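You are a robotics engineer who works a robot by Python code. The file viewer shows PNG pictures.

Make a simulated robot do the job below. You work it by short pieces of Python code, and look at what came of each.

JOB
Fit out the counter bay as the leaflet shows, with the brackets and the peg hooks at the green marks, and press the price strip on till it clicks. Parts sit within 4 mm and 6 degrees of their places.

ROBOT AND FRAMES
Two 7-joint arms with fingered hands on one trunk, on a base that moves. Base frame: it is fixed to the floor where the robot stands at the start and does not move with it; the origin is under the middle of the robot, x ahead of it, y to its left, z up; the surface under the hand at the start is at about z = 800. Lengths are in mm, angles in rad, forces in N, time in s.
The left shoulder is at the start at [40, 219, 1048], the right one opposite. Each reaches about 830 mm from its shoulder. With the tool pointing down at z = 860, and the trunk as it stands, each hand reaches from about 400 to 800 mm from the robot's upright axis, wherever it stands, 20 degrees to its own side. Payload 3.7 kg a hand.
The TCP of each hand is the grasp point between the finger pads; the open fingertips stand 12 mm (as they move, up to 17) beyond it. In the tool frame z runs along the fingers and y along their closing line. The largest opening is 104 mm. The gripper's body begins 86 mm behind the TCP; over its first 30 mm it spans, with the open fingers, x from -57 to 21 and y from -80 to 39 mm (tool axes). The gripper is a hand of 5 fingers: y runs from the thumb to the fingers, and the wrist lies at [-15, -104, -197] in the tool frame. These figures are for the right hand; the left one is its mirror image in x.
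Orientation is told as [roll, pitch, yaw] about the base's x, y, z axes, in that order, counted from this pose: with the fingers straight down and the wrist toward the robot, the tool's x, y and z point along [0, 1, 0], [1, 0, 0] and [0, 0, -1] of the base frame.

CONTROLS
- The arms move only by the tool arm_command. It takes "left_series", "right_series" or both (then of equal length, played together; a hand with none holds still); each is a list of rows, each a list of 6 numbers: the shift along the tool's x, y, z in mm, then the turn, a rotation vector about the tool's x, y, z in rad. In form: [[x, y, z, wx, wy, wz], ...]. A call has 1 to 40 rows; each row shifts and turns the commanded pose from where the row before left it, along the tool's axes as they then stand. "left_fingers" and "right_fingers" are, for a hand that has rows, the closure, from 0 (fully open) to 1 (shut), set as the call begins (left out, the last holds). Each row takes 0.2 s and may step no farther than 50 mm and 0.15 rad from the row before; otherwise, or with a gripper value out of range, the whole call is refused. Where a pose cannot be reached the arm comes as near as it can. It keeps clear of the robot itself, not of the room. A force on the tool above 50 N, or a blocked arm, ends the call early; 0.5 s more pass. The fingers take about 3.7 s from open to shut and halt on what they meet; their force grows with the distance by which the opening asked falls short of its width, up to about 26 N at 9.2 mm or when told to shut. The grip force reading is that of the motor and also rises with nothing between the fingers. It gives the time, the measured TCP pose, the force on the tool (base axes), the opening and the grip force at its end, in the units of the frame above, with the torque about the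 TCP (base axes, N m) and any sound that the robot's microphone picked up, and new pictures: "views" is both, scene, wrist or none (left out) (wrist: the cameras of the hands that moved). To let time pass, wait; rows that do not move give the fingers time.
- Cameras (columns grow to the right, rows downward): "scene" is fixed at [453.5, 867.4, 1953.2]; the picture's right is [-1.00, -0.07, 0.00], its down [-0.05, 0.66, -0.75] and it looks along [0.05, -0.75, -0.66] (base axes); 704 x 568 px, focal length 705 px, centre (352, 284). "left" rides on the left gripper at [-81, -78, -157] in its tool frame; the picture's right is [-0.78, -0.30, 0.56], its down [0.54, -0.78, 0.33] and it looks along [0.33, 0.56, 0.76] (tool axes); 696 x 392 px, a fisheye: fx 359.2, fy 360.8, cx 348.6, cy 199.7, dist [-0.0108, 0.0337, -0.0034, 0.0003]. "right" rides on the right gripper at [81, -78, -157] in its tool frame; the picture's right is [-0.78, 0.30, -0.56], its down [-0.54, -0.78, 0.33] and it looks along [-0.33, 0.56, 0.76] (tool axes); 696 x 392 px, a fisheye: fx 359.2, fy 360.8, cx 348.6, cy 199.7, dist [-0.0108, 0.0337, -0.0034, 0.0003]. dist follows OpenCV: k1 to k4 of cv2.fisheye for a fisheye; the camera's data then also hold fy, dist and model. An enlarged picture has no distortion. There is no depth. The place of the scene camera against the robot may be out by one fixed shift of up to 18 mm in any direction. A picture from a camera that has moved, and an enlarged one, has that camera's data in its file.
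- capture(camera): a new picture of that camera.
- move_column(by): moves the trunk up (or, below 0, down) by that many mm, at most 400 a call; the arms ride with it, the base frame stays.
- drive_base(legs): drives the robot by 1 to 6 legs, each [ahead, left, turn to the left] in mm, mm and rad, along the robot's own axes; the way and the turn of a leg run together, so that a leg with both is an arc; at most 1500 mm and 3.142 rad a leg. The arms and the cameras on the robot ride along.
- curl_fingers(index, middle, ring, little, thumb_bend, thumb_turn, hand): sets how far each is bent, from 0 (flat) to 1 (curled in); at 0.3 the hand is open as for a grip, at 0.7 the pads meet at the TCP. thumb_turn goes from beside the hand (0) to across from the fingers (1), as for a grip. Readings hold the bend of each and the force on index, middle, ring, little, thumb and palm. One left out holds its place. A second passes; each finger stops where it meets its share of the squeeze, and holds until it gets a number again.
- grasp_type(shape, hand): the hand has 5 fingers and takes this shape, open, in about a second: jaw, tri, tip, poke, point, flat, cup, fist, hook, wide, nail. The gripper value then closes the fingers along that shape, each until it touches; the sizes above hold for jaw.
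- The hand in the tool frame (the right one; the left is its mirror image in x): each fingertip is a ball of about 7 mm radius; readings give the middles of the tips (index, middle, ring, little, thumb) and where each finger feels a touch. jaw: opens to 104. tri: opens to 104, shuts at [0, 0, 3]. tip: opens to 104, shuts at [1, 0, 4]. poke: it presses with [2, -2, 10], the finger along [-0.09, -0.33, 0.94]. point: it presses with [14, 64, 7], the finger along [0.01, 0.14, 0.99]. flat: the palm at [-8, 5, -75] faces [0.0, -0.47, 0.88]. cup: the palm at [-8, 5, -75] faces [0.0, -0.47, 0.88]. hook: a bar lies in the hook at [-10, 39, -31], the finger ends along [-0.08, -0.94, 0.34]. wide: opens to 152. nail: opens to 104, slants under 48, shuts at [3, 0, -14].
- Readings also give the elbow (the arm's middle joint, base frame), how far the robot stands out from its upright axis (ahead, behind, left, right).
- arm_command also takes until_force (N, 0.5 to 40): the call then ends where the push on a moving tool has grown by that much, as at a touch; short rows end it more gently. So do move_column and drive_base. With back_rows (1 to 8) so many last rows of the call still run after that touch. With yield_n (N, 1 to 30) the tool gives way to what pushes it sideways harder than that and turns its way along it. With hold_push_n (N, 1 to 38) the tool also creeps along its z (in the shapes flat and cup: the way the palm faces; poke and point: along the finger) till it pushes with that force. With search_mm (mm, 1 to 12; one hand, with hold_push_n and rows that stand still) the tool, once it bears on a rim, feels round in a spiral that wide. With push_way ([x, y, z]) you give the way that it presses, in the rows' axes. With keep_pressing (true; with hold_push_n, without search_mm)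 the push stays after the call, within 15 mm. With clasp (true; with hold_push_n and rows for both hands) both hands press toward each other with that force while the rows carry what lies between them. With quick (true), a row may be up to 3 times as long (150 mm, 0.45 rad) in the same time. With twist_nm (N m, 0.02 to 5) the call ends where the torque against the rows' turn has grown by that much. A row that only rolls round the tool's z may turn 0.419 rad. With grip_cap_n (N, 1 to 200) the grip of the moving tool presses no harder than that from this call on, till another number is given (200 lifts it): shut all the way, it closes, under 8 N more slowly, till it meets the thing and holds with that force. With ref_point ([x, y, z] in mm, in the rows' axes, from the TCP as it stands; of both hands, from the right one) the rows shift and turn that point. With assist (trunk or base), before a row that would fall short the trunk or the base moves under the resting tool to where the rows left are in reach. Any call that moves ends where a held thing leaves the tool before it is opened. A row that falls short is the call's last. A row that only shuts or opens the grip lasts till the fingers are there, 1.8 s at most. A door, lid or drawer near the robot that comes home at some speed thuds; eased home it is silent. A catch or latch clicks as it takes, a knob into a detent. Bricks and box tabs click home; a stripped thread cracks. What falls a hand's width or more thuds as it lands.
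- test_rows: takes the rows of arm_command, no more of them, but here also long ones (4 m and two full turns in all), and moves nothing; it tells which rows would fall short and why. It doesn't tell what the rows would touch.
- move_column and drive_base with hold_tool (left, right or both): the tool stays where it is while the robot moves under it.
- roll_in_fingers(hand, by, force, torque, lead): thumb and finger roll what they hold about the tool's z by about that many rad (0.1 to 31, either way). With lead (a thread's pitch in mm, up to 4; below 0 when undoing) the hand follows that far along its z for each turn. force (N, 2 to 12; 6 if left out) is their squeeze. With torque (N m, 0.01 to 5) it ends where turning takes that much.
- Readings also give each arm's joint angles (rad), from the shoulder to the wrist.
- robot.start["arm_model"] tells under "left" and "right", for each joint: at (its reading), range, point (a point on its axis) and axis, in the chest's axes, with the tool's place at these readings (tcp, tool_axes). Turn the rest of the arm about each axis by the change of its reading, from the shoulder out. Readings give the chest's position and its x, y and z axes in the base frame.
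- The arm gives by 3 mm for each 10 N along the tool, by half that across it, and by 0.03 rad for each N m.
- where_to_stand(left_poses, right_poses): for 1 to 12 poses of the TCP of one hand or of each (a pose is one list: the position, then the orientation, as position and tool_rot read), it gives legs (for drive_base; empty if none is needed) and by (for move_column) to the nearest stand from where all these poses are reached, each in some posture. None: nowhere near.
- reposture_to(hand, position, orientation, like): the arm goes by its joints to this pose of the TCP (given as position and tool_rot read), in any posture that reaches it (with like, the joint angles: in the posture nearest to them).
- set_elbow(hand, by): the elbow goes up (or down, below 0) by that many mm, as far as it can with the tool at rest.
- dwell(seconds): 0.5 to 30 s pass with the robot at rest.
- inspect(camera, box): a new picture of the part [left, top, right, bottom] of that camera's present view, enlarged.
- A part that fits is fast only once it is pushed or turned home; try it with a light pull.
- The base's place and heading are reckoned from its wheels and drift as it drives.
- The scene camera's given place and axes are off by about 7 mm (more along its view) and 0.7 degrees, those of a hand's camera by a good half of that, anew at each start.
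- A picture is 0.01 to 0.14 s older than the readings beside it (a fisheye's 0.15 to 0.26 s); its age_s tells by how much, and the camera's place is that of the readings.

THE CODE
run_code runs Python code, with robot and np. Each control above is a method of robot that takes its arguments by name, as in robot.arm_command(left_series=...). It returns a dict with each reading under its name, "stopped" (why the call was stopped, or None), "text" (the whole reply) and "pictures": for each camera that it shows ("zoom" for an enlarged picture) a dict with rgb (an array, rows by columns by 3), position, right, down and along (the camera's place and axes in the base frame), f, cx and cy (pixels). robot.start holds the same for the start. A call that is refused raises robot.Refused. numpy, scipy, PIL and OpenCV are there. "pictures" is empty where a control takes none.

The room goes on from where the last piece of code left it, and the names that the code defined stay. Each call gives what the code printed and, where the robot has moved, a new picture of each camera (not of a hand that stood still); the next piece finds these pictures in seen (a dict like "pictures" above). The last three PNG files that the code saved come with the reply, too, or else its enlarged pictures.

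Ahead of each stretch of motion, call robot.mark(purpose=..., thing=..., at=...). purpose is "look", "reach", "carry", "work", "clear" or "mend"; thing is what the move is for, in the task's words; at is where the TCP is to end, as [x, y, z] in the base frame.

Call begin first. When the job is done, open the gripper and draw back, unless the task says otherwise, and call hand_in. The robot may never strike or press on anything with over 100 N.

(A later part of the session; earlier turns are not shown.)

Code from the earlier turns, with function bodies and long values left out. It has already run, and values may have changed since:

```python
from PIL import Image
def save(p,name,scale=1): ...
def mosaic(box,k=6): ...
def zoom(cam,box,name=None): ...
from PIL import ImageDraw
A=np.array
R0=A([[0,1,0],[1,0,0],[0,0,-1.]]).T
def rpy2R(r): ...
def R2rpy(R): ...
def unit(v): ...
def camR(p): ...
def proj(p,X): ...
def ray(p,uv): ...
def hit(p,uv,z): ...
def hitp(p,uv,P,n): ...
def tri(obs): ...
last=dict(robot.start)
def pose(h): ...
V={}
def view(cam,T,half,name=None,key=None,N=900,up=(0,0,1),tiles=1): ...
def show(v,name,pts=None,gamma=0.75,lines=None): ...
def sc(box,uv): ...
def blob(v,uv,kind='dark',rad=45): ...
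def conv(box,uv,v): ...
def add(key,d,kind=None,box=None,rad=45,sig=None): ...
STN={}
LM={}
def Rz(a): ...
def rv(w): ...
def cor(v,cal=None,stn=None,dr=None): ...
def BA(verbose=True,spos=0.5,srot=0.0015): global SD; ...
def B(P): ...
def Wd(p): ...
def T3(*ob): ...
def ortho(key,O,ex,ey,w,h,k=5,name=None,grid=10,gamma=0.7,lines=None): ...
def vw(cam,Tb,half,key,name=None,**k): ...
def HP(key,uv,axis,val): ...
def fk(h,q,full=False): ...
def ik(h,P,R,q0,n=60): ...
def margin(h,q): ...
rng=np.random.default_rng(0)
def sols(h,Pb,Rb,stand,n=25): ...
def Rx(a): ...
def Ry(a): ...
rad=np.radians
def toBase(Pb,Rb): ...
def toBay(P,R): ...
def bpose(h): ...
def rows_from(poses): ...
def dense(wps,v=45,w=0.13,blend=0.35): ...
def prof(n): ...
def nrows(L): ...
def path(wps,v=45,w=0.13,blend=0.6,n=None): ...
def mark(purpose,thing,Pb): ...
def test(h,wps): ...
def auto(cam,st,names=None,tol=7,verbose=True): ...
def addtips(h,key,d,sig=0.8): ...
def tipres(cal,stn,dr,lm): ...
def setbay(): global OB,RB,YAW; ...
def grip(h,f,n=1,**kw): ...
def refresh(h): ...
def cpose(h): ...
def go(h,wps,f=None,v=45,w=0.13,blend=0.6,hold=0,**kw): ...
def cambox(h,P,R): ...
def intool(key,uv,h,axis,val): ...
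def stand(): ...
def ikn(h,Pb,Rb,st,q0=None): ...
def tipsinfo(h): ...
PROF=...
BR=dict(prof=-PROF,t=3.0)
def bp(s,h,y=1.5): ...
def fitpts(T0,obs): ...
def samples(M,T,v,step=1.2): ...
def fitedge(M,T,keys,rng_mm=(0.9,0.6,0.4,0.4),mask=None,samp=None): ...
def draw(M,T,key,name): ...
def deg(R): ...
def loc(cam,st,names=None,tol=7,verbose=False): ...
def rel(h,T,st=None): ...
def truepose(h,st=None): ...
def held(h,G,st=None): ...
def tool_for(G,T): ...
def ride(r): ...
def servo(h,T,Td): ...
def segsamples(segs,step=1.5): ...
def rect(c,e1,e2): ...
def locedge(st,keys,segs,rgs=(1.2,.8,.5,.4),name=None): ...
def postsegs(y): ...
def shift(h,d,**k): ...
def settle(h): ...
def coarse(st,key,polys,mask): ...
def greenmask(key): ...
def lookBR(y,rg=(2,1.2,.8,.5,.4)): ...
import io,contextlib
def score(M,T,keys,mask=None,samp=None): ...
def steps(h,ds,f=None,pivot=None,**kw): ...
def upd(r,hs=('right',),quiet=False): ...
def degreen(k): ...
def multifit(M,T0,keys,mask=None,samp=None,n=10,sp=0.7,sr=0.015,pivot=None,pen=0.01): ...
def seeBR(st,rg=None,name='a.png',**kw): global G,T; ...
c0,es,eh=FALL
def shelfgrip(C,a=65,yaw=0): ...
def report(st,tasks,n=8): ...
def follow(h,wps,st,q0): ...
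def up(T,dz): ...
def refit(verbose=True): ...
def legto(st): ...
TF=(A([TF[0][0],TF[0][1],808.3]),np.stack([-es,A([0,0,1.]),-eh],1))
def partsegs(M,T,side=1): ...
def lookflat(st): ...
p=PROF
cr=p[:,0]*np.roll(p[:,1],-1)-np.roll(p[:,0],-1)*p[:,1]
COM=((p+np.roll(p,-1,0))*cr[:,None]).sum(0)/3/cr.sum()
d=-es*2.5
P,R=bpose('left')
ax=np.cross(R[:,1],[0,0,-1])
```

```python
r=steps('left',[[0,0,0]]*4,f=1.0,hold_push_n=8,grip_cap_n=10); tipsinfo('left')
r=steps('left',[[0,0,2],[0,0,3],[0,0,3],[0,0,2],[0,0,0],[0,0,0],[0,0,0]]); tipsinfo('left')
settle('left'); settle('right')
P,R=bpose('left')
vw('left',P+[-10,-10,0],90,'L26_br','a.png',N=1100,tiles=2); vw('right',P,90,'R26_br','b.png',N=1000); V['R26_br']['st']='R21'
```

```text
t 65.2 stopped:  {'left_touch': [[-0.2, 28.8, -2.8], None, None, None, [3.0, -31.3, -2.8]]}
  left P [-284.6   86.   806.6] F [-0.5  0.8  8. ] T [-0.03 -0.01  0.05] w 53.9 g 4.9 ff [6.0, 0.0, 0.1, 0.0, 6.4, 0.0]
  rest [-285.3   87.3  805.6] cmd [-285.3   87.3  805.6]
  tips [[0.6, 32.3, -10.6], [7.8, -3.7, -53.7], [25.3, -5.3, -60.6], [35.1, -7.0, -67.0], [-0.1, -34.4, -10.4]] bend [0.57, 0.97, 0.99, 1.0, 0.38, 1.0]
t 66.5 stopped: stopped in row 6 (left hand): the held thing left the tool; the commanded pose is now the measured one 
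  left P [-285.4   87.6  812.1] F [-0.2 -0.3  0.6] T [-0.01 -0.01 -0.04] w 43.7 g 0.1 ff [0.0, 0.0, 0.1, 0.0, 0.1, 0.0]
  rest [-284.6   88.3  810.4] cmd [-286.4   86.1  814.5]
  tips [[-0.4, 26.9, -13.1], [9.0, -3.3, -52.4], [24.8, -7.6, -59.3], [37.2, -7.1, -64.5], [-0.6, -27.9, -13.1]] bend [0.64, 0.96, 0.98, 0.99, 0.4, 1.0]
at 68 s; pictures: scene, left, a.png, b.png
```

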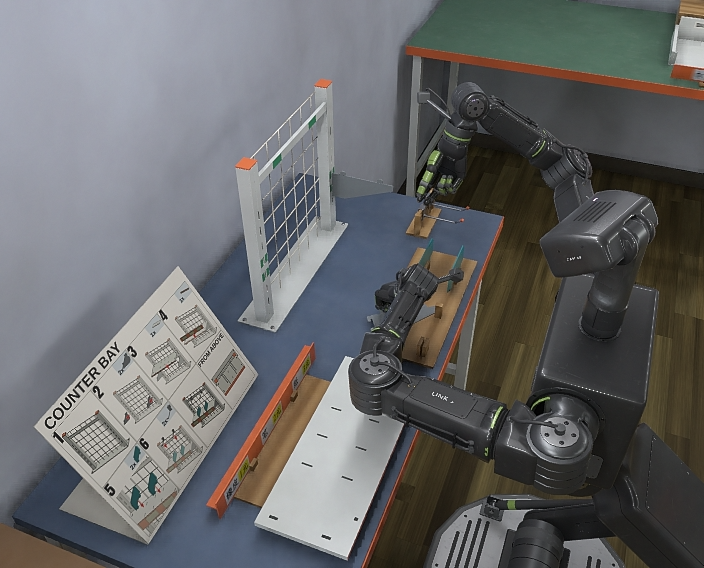

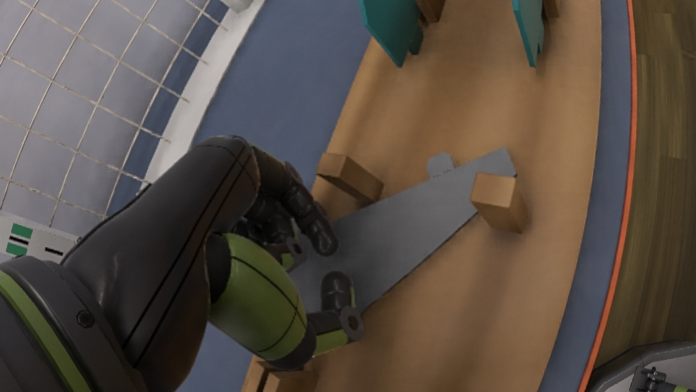

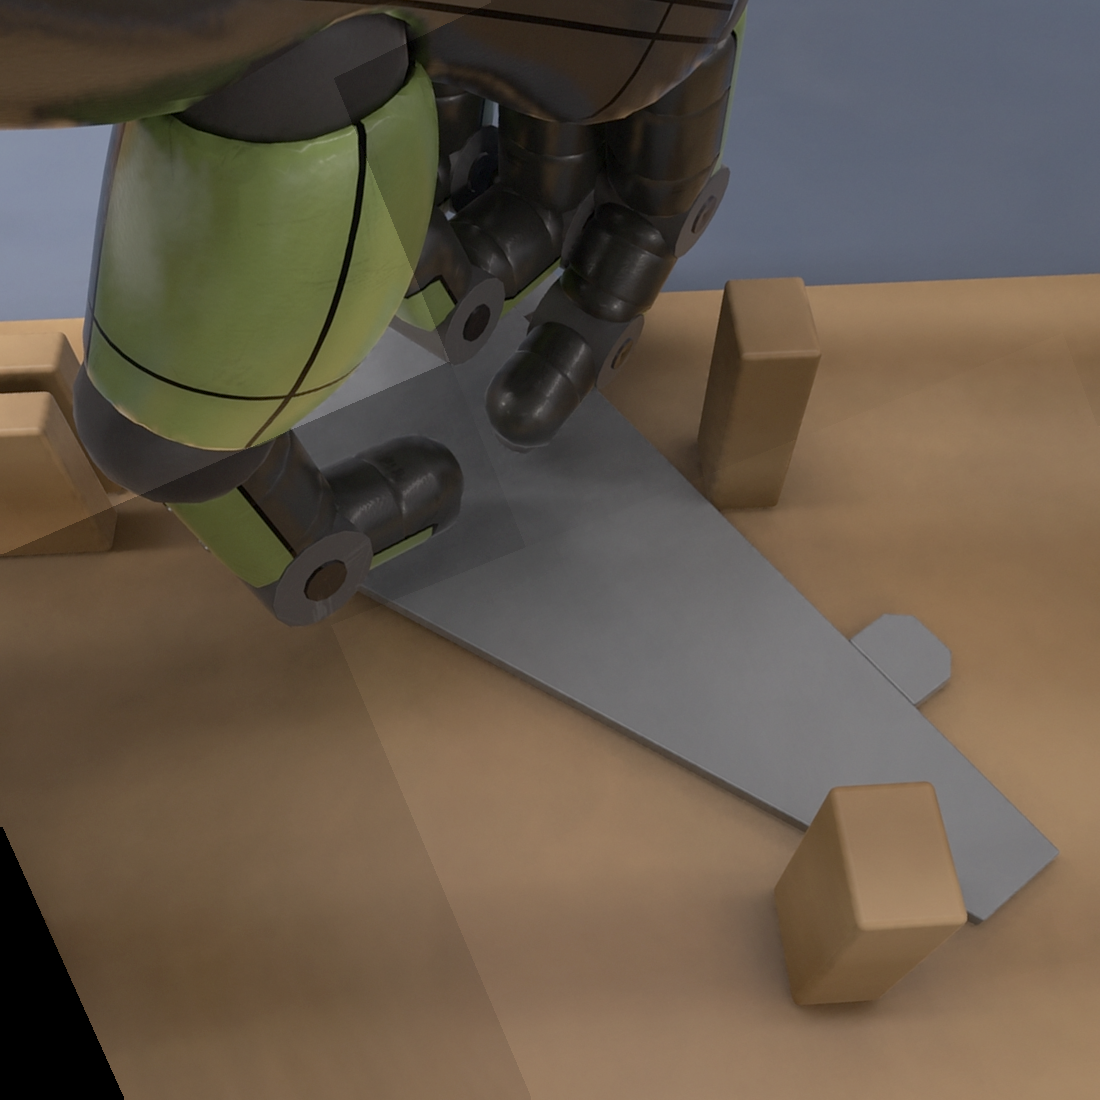

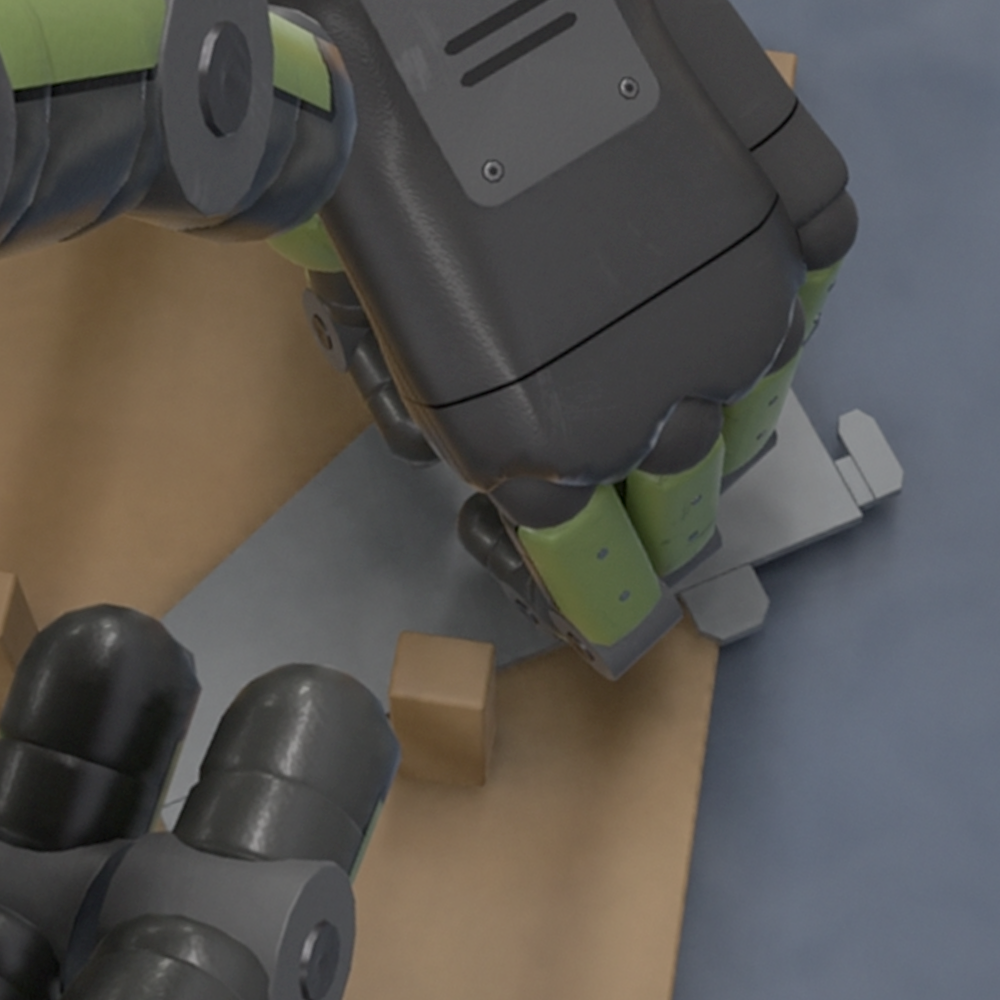

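```python
print([B(LM[n]).round(1) for n in('xA','xB','xC','xD')])
blk=[HP('L3_fall',uv,'z',837) for uv in [(141,628),(260,577),(287,640),(172,695)]]; print(A(blk).round(1))
def box2(x0,x1,y0,y1): return A([[x0,y0],[x1,y0],[x1,y1],[x0,y1]],float)
OBST=[box2(-291.5,-277.5,37,49),box2(-371.5,-357.5,37,49),box2(-295,-274,148,178),box2(-375,-354,148,178)]
def dens(p,st=1.5):
    return np.concatenate([a+(b-a)*np.linspace(0,1,max(2,int(np.linalg.norm(b-a)/st)))[:,None] for a,b in zip(p,np.roll(p,-1,0))])
from scipy.spatial import cKDTree
OT=[cKDTree(dens(o)) for o in OBST]; PD=dens(PROF)-COM
def flat(c,psi):
    e1=-A([np.cos(psi),np.sin(psi)]);e2=A([-np.sin(psi),np.cos(psi)]); return lambda q:A(c)+A(q)[...,:1]*e1+A(q)[...,1:]*e2
def clear(c,psi):
    f=flat(c,psi); return [round(float(t.query(f(PD))[0].min()),1) for t in OT],[round(float(min(t.query(f(A(q)-COM))[0] for t in OT)),1) for q in[(63,-7),(61,-16),(70,62),(72,72)]]
cm=(TF[0]+COM[0]*es+COM[1]*eh)[:2]; psi0=np.arctan2(-es[1],-es[0]); print(cm,np.degrees(psi0))
way=[(cm,psi0),(cm+[13,8],rad(31.5)),(cm+[27,13],rad(25)),(cm+[48,11],rad(14)),(cm+[72,7],rad(6))]
im=Image.new('RGB',(1000,800),'white'); d=ImageDraw.Draw(im); tp_=lambda p:[((q[0]+390)*3.7,(200-q[1])*3.7) for q in p]
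for o in OBST: d.polygon(tp_(o),fill='orange')
d.line(tp_([(-240,0),(-240,200)]),fill='brown')
for (a,pa),(b,pb) in zip(way[:-1],way[1:]):
    for t in(0,.33,.66,1):
        c=a+t*(b-a);ps=pa+t*(pb-pa); print(c.round(0),*clear(c,ps))
    d.polygon(tp_(flat(b,pb)(PROF-COM)),outline='blue')
d.polygon(tp_(flat(*way[0])(PROF-COM)),outline='red'); im.save('a.png')
```

```text
[array([-277.1,   49.7,  845. ]), array([-276.8,   38.2,  844.6]), array([-292.3,   38.1,  844.6]), array([-292.6,   49.8,  844.9])]
[[-274.1  179.2  837. ]
 [-274.6  149.3  837. ]
 [-292.   150.4  837. ]
 [-292.6  179.5  837. ]]
[-286.443   86.119] 33.384189030747045
[-286.   86.] [1.7, 2.1, 1.3, 61.3] [13.5, 16.6, 39.6, 37.2]
[-282.   89.] [1.9, 3.2, 2.0, 63.5] [18.1, 21.0, 35.1, 32.0]
[-278.   91.] [2.2, 4.2, 2.4, 65.5] [22.7, 25.4, 31.0, 26.9]
[-273.   94.] [2.6, 5.3, 2.8, 67.5] [27.5, 30.0, 27.2, 21.9]
[-273.   94.] [2.6, 5.3, 2.8, 67.5] [27.5, 30.0, 27.2, 21.9]
[-269.   96.] [3.1, 5.2, 7.0, 69.9] [30.9, 33.3, 24.6, 17.2]
[-264.   97.] [4.1, 7.7, 10.8, 71.9] [34.4, 36.7, 22.1, 14.1]
[-259.   99.] [5.4, 10.3, 14.4, 73.5] [38.1, 40.1, 19.5, 11.3]
[-259.   99.] [5.4, 10.3, 14.4, 73.5] [38.1, 40.1, 19.5, 11.3]
[-253.   98.] [3.9, 14.3, 21.3, 76.8] [41.7, 43.9, 19.1, 10.3]
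[-246.   98.] [0.9, 19.8, 27.4, 79.1] [45.7, 47.9, 21.6, 11.4]
[-238.   97.] [0.2, 25.5, 32.7, 80.4] [50.0, 52.1, 27.3, 18.4]
[-238.   97.] [0.2, 25.5, 32.7, 80.4] [50.0, 52.1, 27.3, 18.4]
[-231.   96.] [1.0, 32.0, 38.3, 82.9] [55.7, 57.9, 35.3, 27.6]
[-223.   94.] [0.5, 38.5, 43.1, 84.6] [61.5, 63.7, 43.9, 37.2]
[-214.   93.] [0.9, 45.3, 47.4, 85.6] [67.7, 69.8, 53.2, 47.3]
at 68 s; pictures: a.png
```

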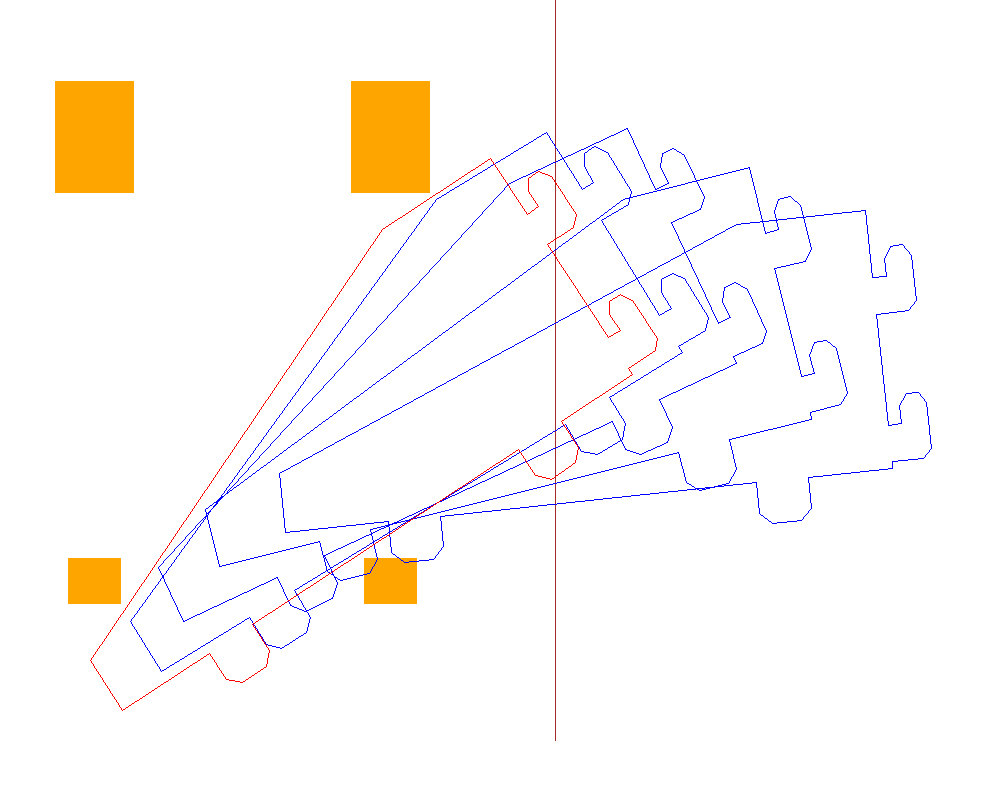

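```python
OBST[0]=box2(-292.5,-277,38,50);OBST[1]=box2(-372.5,-357,38,50);OBST[2]=box2(-295,-274,149,179); OT=[cKDTree(dens(o)) for o in OBST]
way=[(cm,psi0),(cm+[12,7],rad(30.5)),(cm+[25,10],rad(20)),(cm+[40,9],rad(6)),(cm+[70,9],rad(1))]
for (a,pa),(b,pb) in zip(way[:-1],way[1:]):
    for t in(.33,.66,1):
        c=a+t*(b-a);ps=pa+t*(pb-pa); print(c.round(0),*clear(c,ps))
yn=-(np.sin(rad(8))*es+np.cos(rad(8))*eh); Rn=Rz(np.arctan2(yn[1],yn[0]))@R0; Pn=TF[0]+61.5*es+28.6*eh; Pn[2]=829
mark('mend','fallen bracket',Pn)
go('left',[(Pn+[1,-1,0],Rn)],v=12)
upd(robot.grasp_type(shape='tri',hand='left'),('left',)); tipsinfo('left')
steps('left',[[0,0,0],[0,0,-1],[0,0,-2],[0,0,-2],[0,0,-1],[0,0,0]],f=0.37,grip_cap_n=15); tipsinfo('left')
def lookflat(st,idx=(0,1,4)):
    settle('left'); vw('left',[*Pn[:2],810],75,st+'_br',None,N=1100)
    locedge(st,[st+'_br'],partsegs(BR,TF),(2.5,1.6,1,.6,.4))
    P,R=truepose('left',st); tips=[P+R@A(last['left_fingertips'][i]) for i in idx]
    print('tcp',P,'tips (s,h,z)',[A([(t-TF[0])@es,(t-TF[0])@eh,t[2]]).round(1) for t in tips])
    t=tips[-1]-TF[0]; print('thumb centre to edge',(t@eh-(70-(t@es-35)*54/130))*np.cos(np.arctan(54/130)))
    show(cor(V[st+'_br']),'a.png',Wd(tips),lines=[Wd(A(s)) for s in partsegs(BR,TF)])
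    vw('right',[*Pn[:2],812],70,st+'R_x','b.png',N=900)
lookflat('L27')
```

```text
[-282.   88.] [0.6, 2.8, 3.1, 63.4] [16.4, 19.6, 36.3, 33.0]
[-279.   91.] [1.0, 3.2, 3.8, 65.4] [20.4, 23.3, 32.4, 28.1]
[-274.   93.] [1.7, 3.6, 4.4, 67.3] [24.5, 27.2, 28.9, 23.4]
[-270.   94.] [2.6, 1.2, 9.2, 69.5] [26.6, 29.1, 26.3, 18.7]
[-266.   95.] [4.2, 2.1, 13.9, 70.9] [28.7, 31.1, 24.1, 15.7]
[-261.   96.] [6.2, 3.9, 18.1, 71.5] [31.0, 33.0, 21.8, 13.1]
[-256.   96.] [8.1, 7.4, 23.4, 71.8] [32.6, 34.4, 20.8, 11.7]
[-252.   95.] [10.5, 10.4, 27.8, 70.9] [34.4, 35.9, 22.0, 11.8]
[-246.   95.] [10.5, 14.6, 31.2, 68.6] [36.3, 37.4, 25.8, 17.1]
[-237.   95.] [4.4, 23.8, 35.7, 71.0] [44.9, 46.1, 33.9, 26.9]
[-227.   95.] [4.0, 33.1, 39.6, 72.9] [53.5, 54.7, 43.3, 37.6]
[-216.   95.] [6.0, 42.8, 43.1, 74.5] [62.5, 63.7, 53.5, 48.8]
t 69.2 stopped:  
  left P [-283.1   89.6  826.1] F [-0.1  0.3 -0.6] T [ 0.   -0.01  0.  ] w 0.0 g 2.5 ff [0.0, 0.1, 0.0, 0.0, 0.0, 0.0]
  rows 3 rest [-283.5   89.   826.3] err [ 1.6  1.1 -2.7] [ 1.  3. -3.]
t 70.1 stopped:  
  left P [-283.2   89.6  825.8] F [-0.9  0.3 -0.4] T [0.02 0.01 0.01] w 93.5 g 0.0 ff [0.0, 0.0, 0.0, 0.0, 0.0, 0.0]
  tips [[-7.9, 55.3, 4.3], [9.0, 51.3, 4.9], [25.2, -5.2, -56.5], [36.8, -6.4, -64.0], [-0.1, -58.2, 2.6]] bend [0.32, 0.36, 0.96, 0.97, 0.34, 0.98]
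t 72.5 stopped:  {'left_touch': [None, [13.3, 39.2, 12.0], None, None, None]}
  left P [-284.5   89.1  819.3] F [-0.  -0.2  1.3] T [-0.04  0.01  0.02] w 65.2 g 0.0 ff [0.0, 0.6, 0.0, 0.1, 0.0, 0.1]
  rest [-283.6   90.9  818.6] cmd [-285.1   87.9  823. ]
  tips [[-9.2, 39.7, 3.7], [9.3, 40.0, 4.2], [24.7, -7.0, -55.4], [35.6, -7.7, -61.4], [0.1, -39.9, 3.1]] bend [0.45, 0.45, 0.95, 0.96, 0.45, 0.99]
locedge L27 [102] [-2.79 -0.65  1.09] [-6.6  2.3  2.9] med 0.049
tcp [-286.732   89.576  819.441] tips (s,h,z) [array([ 65.3, -11.1, 815.9]), array([ 46.9,  -8.8, 815.3]), array([ 67.1,  69.1, 816.3])]
thumb centre to edge 11.447177867684552
at 73 s; pictures: scene, left, a.png, b.png
```

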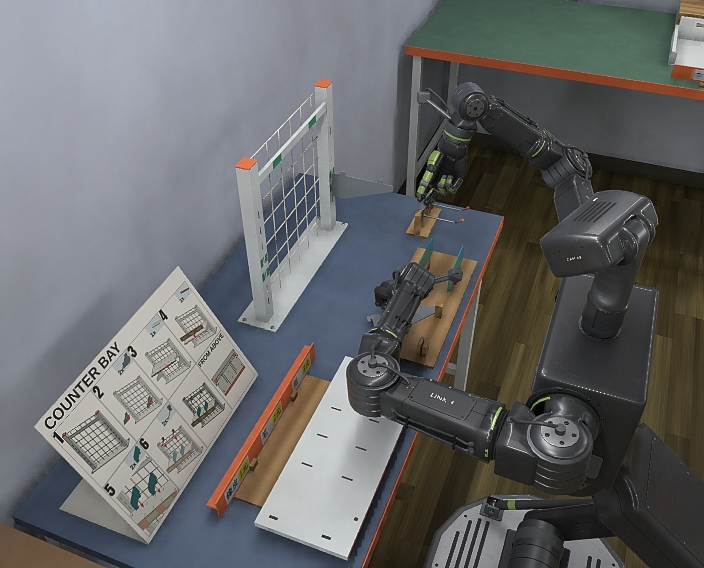

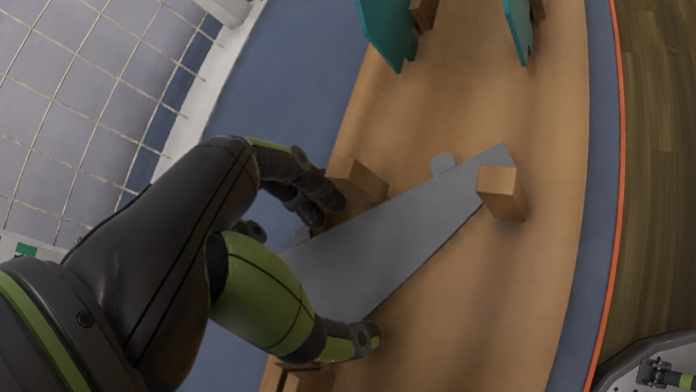

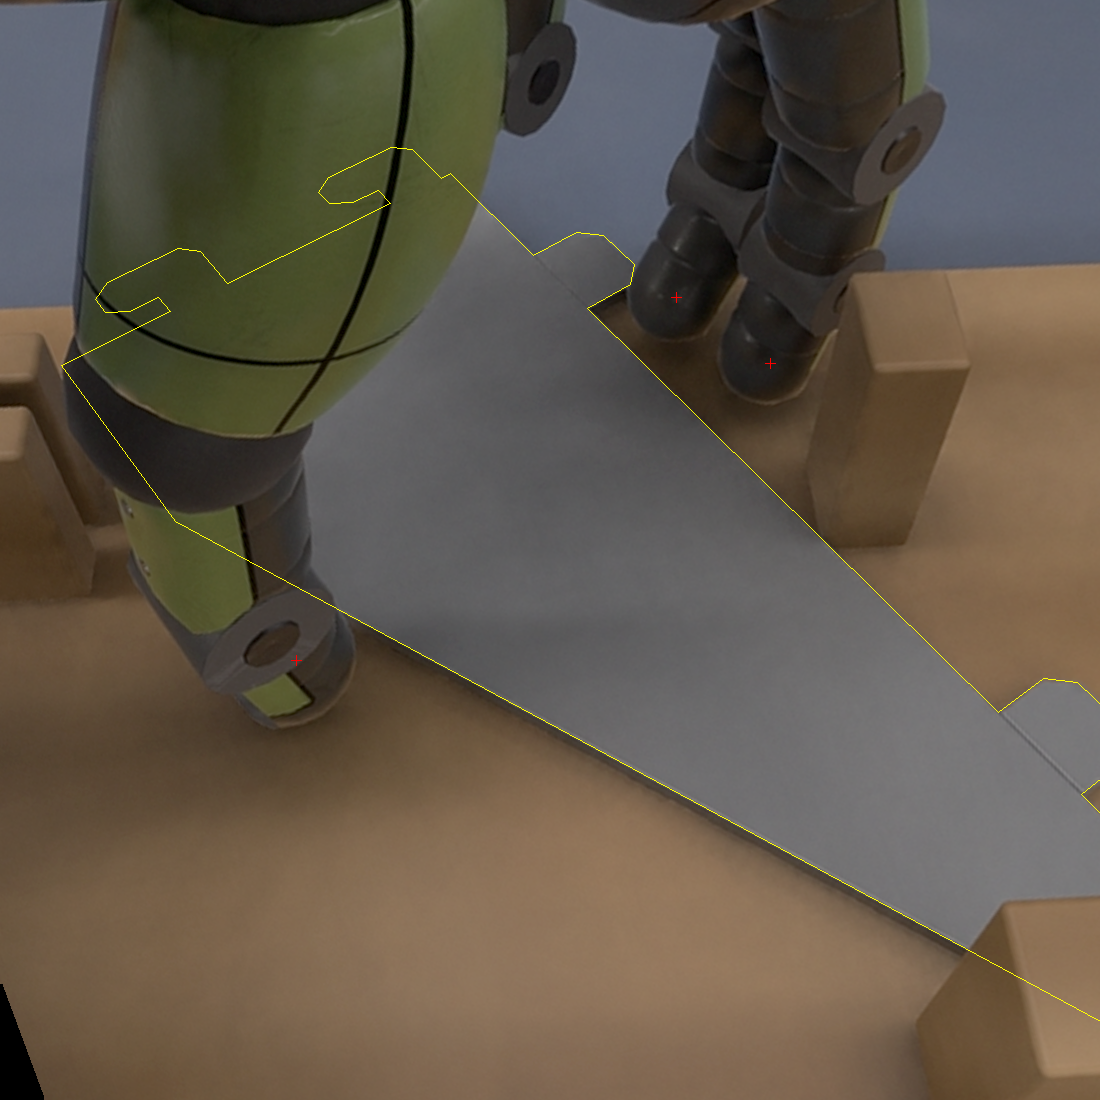

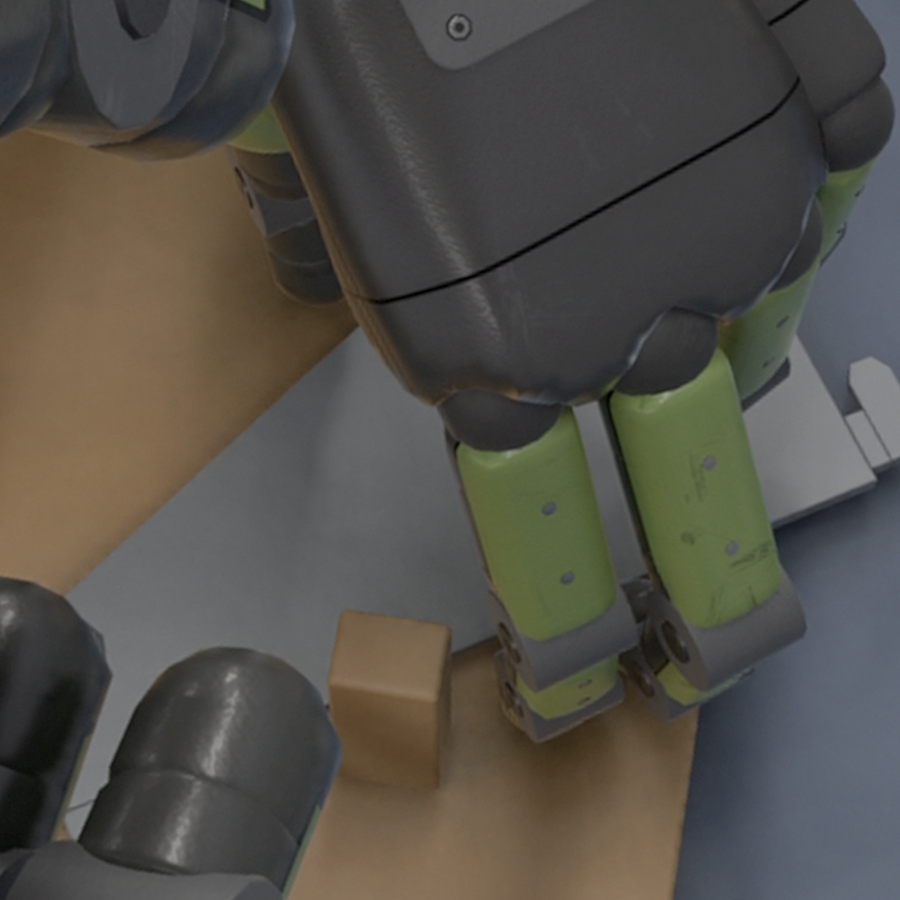

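```python
r=steps('left',[[0,0,0]]*5,f=0.54,hold_push_n=4,grip_cap_n=10); tipsinfo('left')
lookflat('L28')
```

```text
t 75.0 stopped:  {'left_touch': [[-9.1, 26.9, 9.6], [10.7, 30.0, 10.3], None, None, [0.8, -29.6, 11.0]]}
  left P [-284.1   88.2  820.4] F [ 1.5 -0.7  4.8] T [-0.05 -0.06  0.  ] w 46.5 g 0.4 ff [0.4, 3.6, 0.1, 0.0, 0.4, 0.1]
  rest [-284.4   89.8  819.8] cmd [-284.4   89.8  819.8]
  tips [[-9.1, 29.0, 4.5], [8.9, 31.9, 3.7], [25.9, -7.3, -58.4], [36.3, -7.7, -63.8], [0.1, -32.1, 2.7]] bend [0.53, 0.51, 0.97, 0.98, 0.52, 1.0]
locedge L28 [104] [-1.44 -0.29  0.93] [-4.9  1.4  0.9] med 0.08
tcp [-286.085   88.813  820.552] tips (s,h,z) [array([ 66.6,  -1.4, 816.2]), array([ 48.3,  -1.9, 817. ]), array([ 65.8,  60.3, 817.7])]
thumb centre to edge 2.908542627174092
at 75 s; pictures: scene, left, a.png, b.png
```

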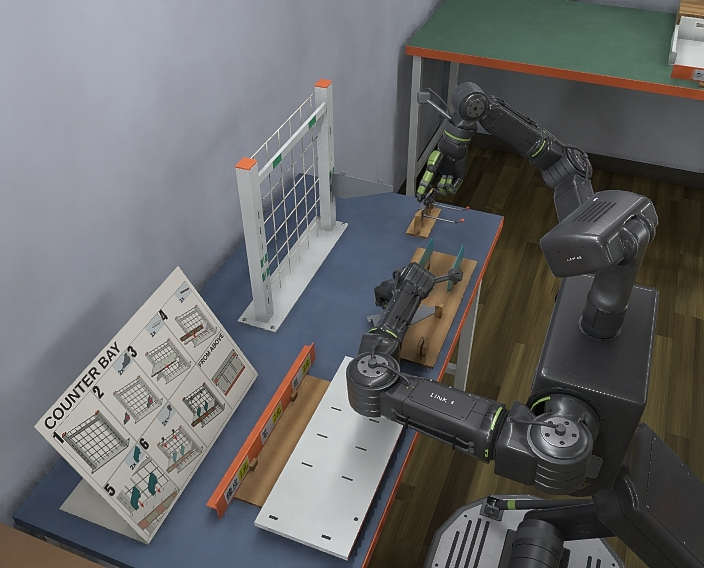

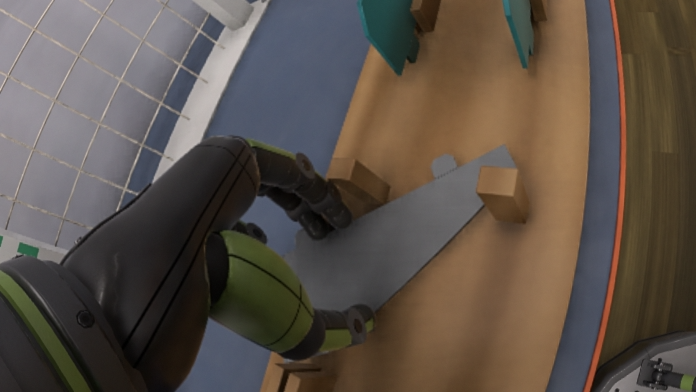

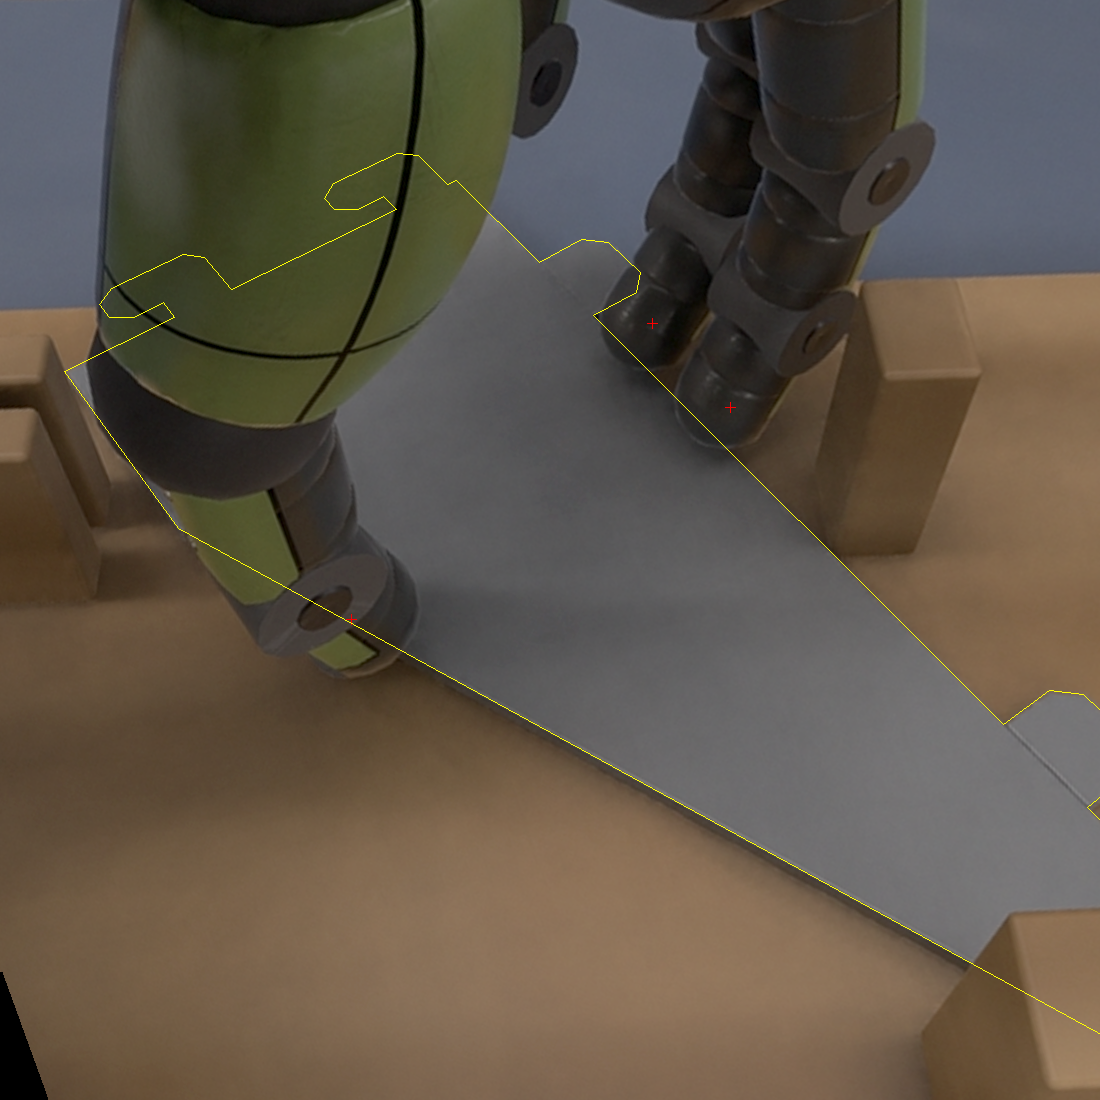

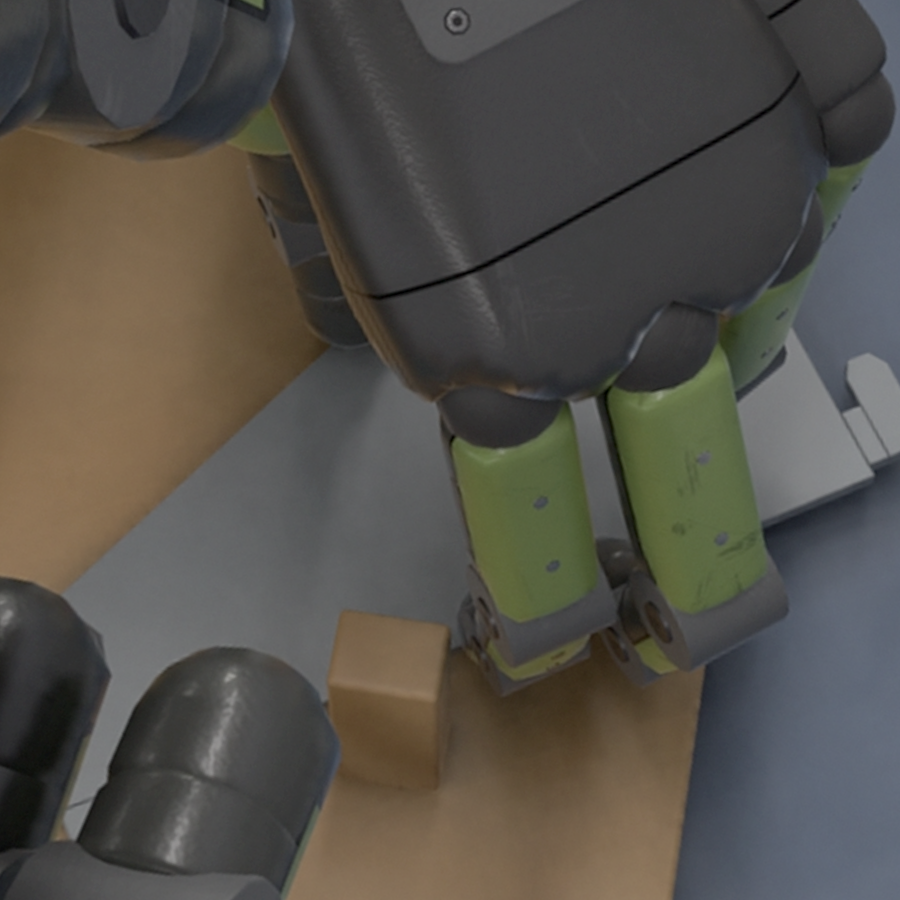

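```python
P,R=bpose('left'); xt,yt=R[:,0],R[:,1]; dn=A([0,0,-1.])
tilt=np.cross(-xt,dn)*1.5+np.cross(-yt,dn)*0.7
def seg(i,n):
    (a,pa),(b,pb)=way[i],way[i+1]; return [[*((b-a)/n),0,0,0,np.degrees(pb-pa)/n]]*n
mark('mend','slide the fallen bracket to the tray edge',[*way[-1][0],820])
r=steps('left',[[0,0,0,*tilt],[0,0,0]]+seg(0,4)+[[0,0,0]]*2,pivot=[*cm,810],hold_push_n=6); tipsinfo('left')
def trackflat(st,c,psi,name='a.png',sp=2.0,sr=0.0):
    global TF,es,eh
    settle('left'); vw('left',[c[0]-15,c[1]-12,810],85,st+'_br',None,N=1100); vw('right',[c[0]+10,c[1],810],85,st+'R_br',None,N=1000); V[st+'R_br']['st']='R21'
    STN[st]=STN['L28'].copy(); best=None; keys=[st+'_br',st+'R_br']
    def mk(c,ps):
        f=flat(c,ps); e1=-A([np.cos(ps),np.sin(ps),0]);e2=A([-np.sin(ps),np.cos(ps),0]); return (A([*f(-COM),808.3]),np.stack([-e1,A([0,0,1.]),-e2],1))
    c1=(TF[0]+COM[0]*es+COM[1]*eh)[:2]; p1=np.arctan2(-es[1],-es[0])
    for t in np.linspace(0,1.1,12):
        for dp in(-.04,0,.04):
            try:
                with contextlib.redirect_stdout(io.StringIO()): Ti=fitedge(BR,mk(c1+t*(c-c1),p1+t*(psi-p1)+dp),keys,(2.5,1.6,1,.6,.4))
            except Exception: continue
            s=score(BR,Ti,keys)
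            if best is None or s>best[0]: best=(s,Ti)
    TF=best[1]; es=-TF[1][:,0]; eh=-TF[1][:,2]
    print('score',best[0],'CoM',TF[0]+COM[0]*es+COM[1]*eh,'psi',np.degrees(np.arctan2(-es[1],-es[0])),'normal',TF[1][:,1],'plan',c,np.degrees(psi))
    P,R=truepose('left',st); tips=[P+R@A(last['left_fingertips'][i]) for i in(0,1,4)]
    print('tcp',P,'tips (s,h,z)',[A([(t-TF[0])@es,(t-TF[0])@eh,t[2]]).round(1) for t in tips])
    draw(BR,TF,keys[0],name); draw(BR,TF,keys[1],'b.png')
trackflat('L29',*way[1])
```

```text
t 77.1 stopped:  {'left_touch': [[-9.5, 26.7, 9.0], [9.3, 29.3, 11.1], None, None, [-1.4, -32.6, 10.5]]}
  left P [-273.8   95.7  819.3] F [-1.9 -1.4  5.8] T [0.07 0.08 0.05] w 46.9 g 0.7 ff [0.4, 1.5, 0.1, 0.1, 5.6, 0.0]
  rest [-273.9   96.1  820. ] cmd [-273.9   96.1  820. ]
  tips [[-9.1, 28.8, 4.3], [8.5, 30.1, 4.2], [24.6, -7.1, -56.6], [36.3, -7.7, -63.8], [-2.4, -33.1, 3.7]] bend [0.54, 0.52, 0.96, 0.98, 0.5, 0.99]
score 0.7659988349870939 CoM [-282.37    88.729  808.425] psi 33.42316992806853 normal [-0.008 -0.004  1.   ] plan [-274.443   93.119] 30.5
tcp [-275.564   95.185  820.787] tips (s,h,z) [array([ 60.3,  -1.4, 816.6]), array([ 42.7,  -1.1, 817.1]), array([ 59.3,  60.8, 816.7])]
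at 77 s; pictures: scene, left, a.png, b.png
```

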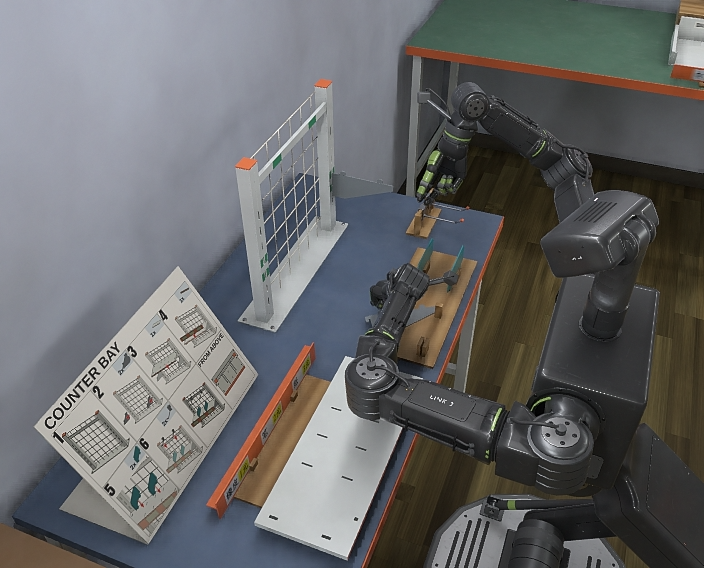

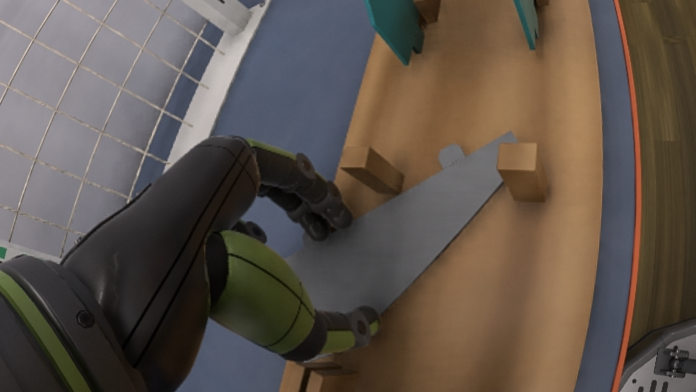

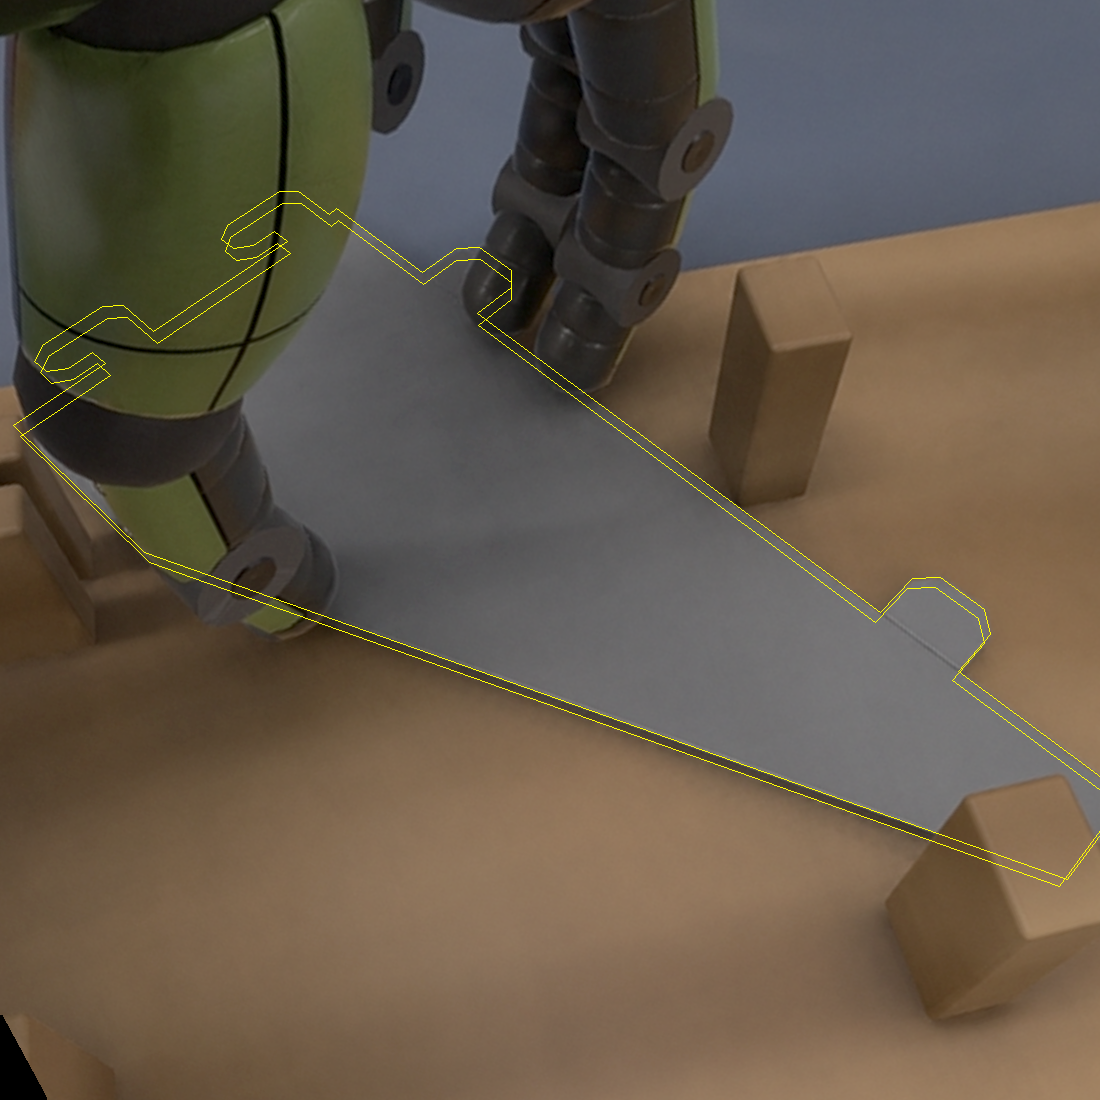

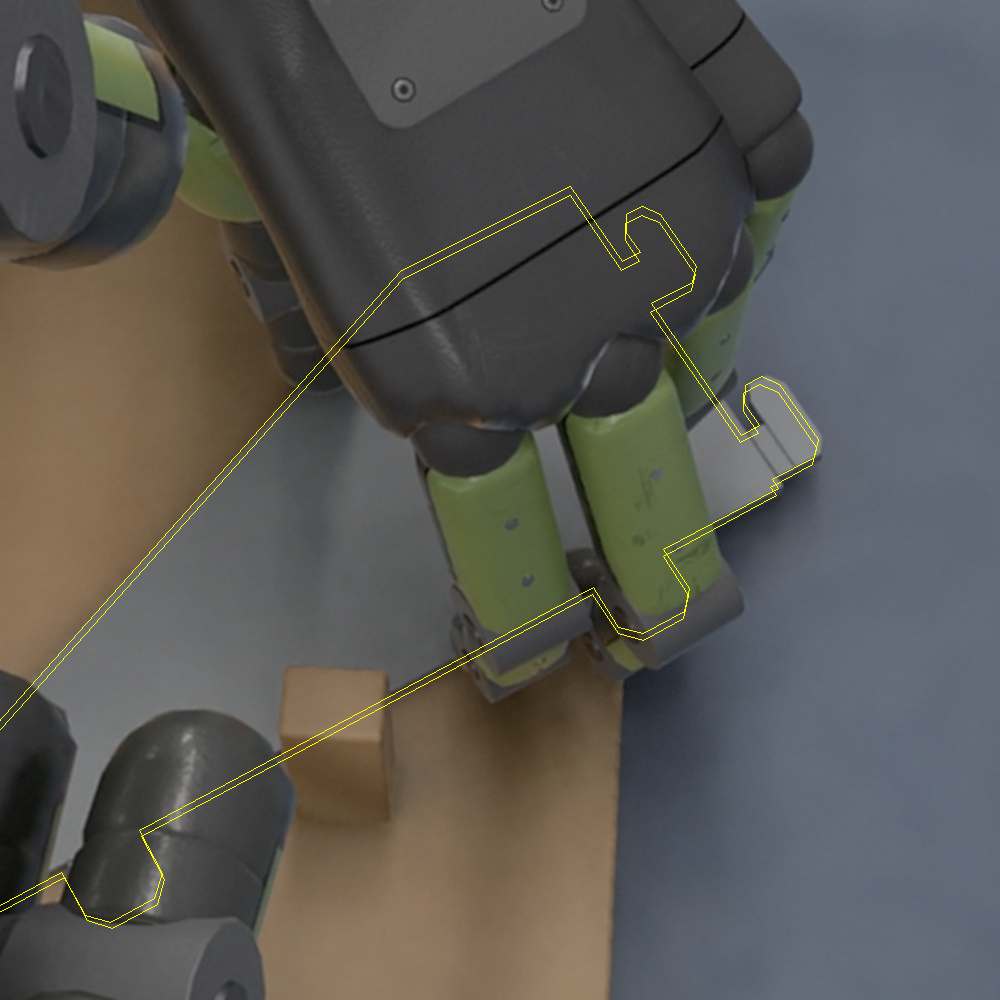

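```python
r=steps('left',[[3.5,2,0,0,0,-0.7]]+seg(1,3)+[[0,0,0]]*2,pivot=[*way[1][0],810],hold_push_n=6); tipsinfo('left')
TRAYSEG=rect([-284.7,44,845],[16,0,0],[0,12,0])+rect([-364.7,44,845],[16,0,0],[0,12,0])+[([-240.1,-60,806.7],[-240.1,40,806.7])]
def trackflat(st,c,psi,name='a.png',tilt=0,zz=808.3):
    global TF,es,eh
    settle('left'); vw('left',[c[0]-25,c[1]-15,810],95,st+'_br',None,N=1200,tiles=1); vw('right',[c[0]+10,c[1],810],85,st+'R_br',None,N=1000); V[st+'R_br']['st']='R21'
    STN[st]=STN['L28'].copy(); locedge(st,[st+'_br'],TRAYSEG,(2,1.3,.8,.5)); best=None; keys=[st+'_br']
    def mk(c,ps):
        e1=-A([np.cos(ps),np.sin(ps),0]);e2=A([-np.sin(ps),np.cos(ps),0]); R=Ry(tilt)@np.stack([-e1,A([0,0,1.]),-e2],1); return (A([*c,zz])-R@bp(*COM,0),R)
    c1=(TF[0]+COM[0]*es+COM[1]*eh)[:2]; p1=np.arctan2(-es[1],-es[0]); mask={keys[0]:lambda S:S[:,0]<-65}
    for t in np.linspace(0.2,1.1,10):
        for dp in(-.06,-.03,0,.03,.06):
            try:
                with contextlib.redirect_stdout(io.StringIO()): Ti=fitedge(BR,mk(c1+t*(c-c1)+rng.normal(0,1,2),p1+t*(psi-p1)+dp),keys,(2.5,1.6,1,.6,.4),mask)
            except Exception: continue
            s=score(BR,Ti,keys,mask)-0.01*abs((Ti[0]+Ti[1]@bp(*COM,0))[2]-zz)
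            if best is None or s>best[0]: best=(s,Ti)
    TF=best[1]; es=-TF[1][:,0]; eh=-TF[1][:,2]
    print('score',best[0],'CoM',TF[0]+COM[0]*es+COM[1]*eh,'psi',np.degrees(np.arctan2(-es[1],-es[0])),'normal',TF[1][:,1],'plan',c,np.degrees(psi))
    P,R=truepose('left',st); tips=[P+R@A(last['left_fingertips'][i]) for i in(0,1,4)]
    print('tcp',P,'tips (s,h,z)',[A([(t-TF[0])@es,(t-TF[0])@eh,t[2]]).round(1) for t in tips],'thumb',tips[2].round(1))
    draw(BR,TF,keys[0],name); draw(BR,TF,st+'R_br','b.png')
trackflat('L30',*way[2])
```

```text
t 78.5 stopped:  {'left_touch': [[-8.0, 27.0, 9.5], [9.6, 27.1, 11.3], None, None, [-0.9, -34.7, 10.5]]}
  left P [-256.7  100.4  820.4] F [-2.1 -1.   5.3] T [0.05 0.08 0.07] w 46.8 g 0.4 ff [0.6, 1.5, 0.0, 0.0, 5.4, 0.1]
  rest [-256.9  100.9  819.3] cmd [-256.9  100.9  819.3]
  tips [[-9.1, 28.8, 4.3], [8.5, 30.1, 4.2], [24.6, -7.1, -56.6], [37.1, -7.9, -62.4], [-3.4, -33.4, 2.8]] bend [0.54, 0.53, 0.96, 0.97, 0.51, 0.99]
locedge L30 [73] [0.04 0.86 0.65] [-0.2  1.  -1.9] med 0.048
score 0.656044979786933 CoM [-264.97    96.113  806.639] psi 22.97835475062216 normal [0.002 0.004 1.   ] plan [-261.443   96.119] 20.0
tcp [-257.103  101.537  819.826] tips (s,h,z) [array([ 60.8,  -1. , 815.5]), array([ 43.2,  -1. , 816. ]), array([ 59.8,  61.4, 816.7])] thumb [-275.3  129.7  816.7]
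at 79 s; pictures: scene, left, a.png, b.png
```

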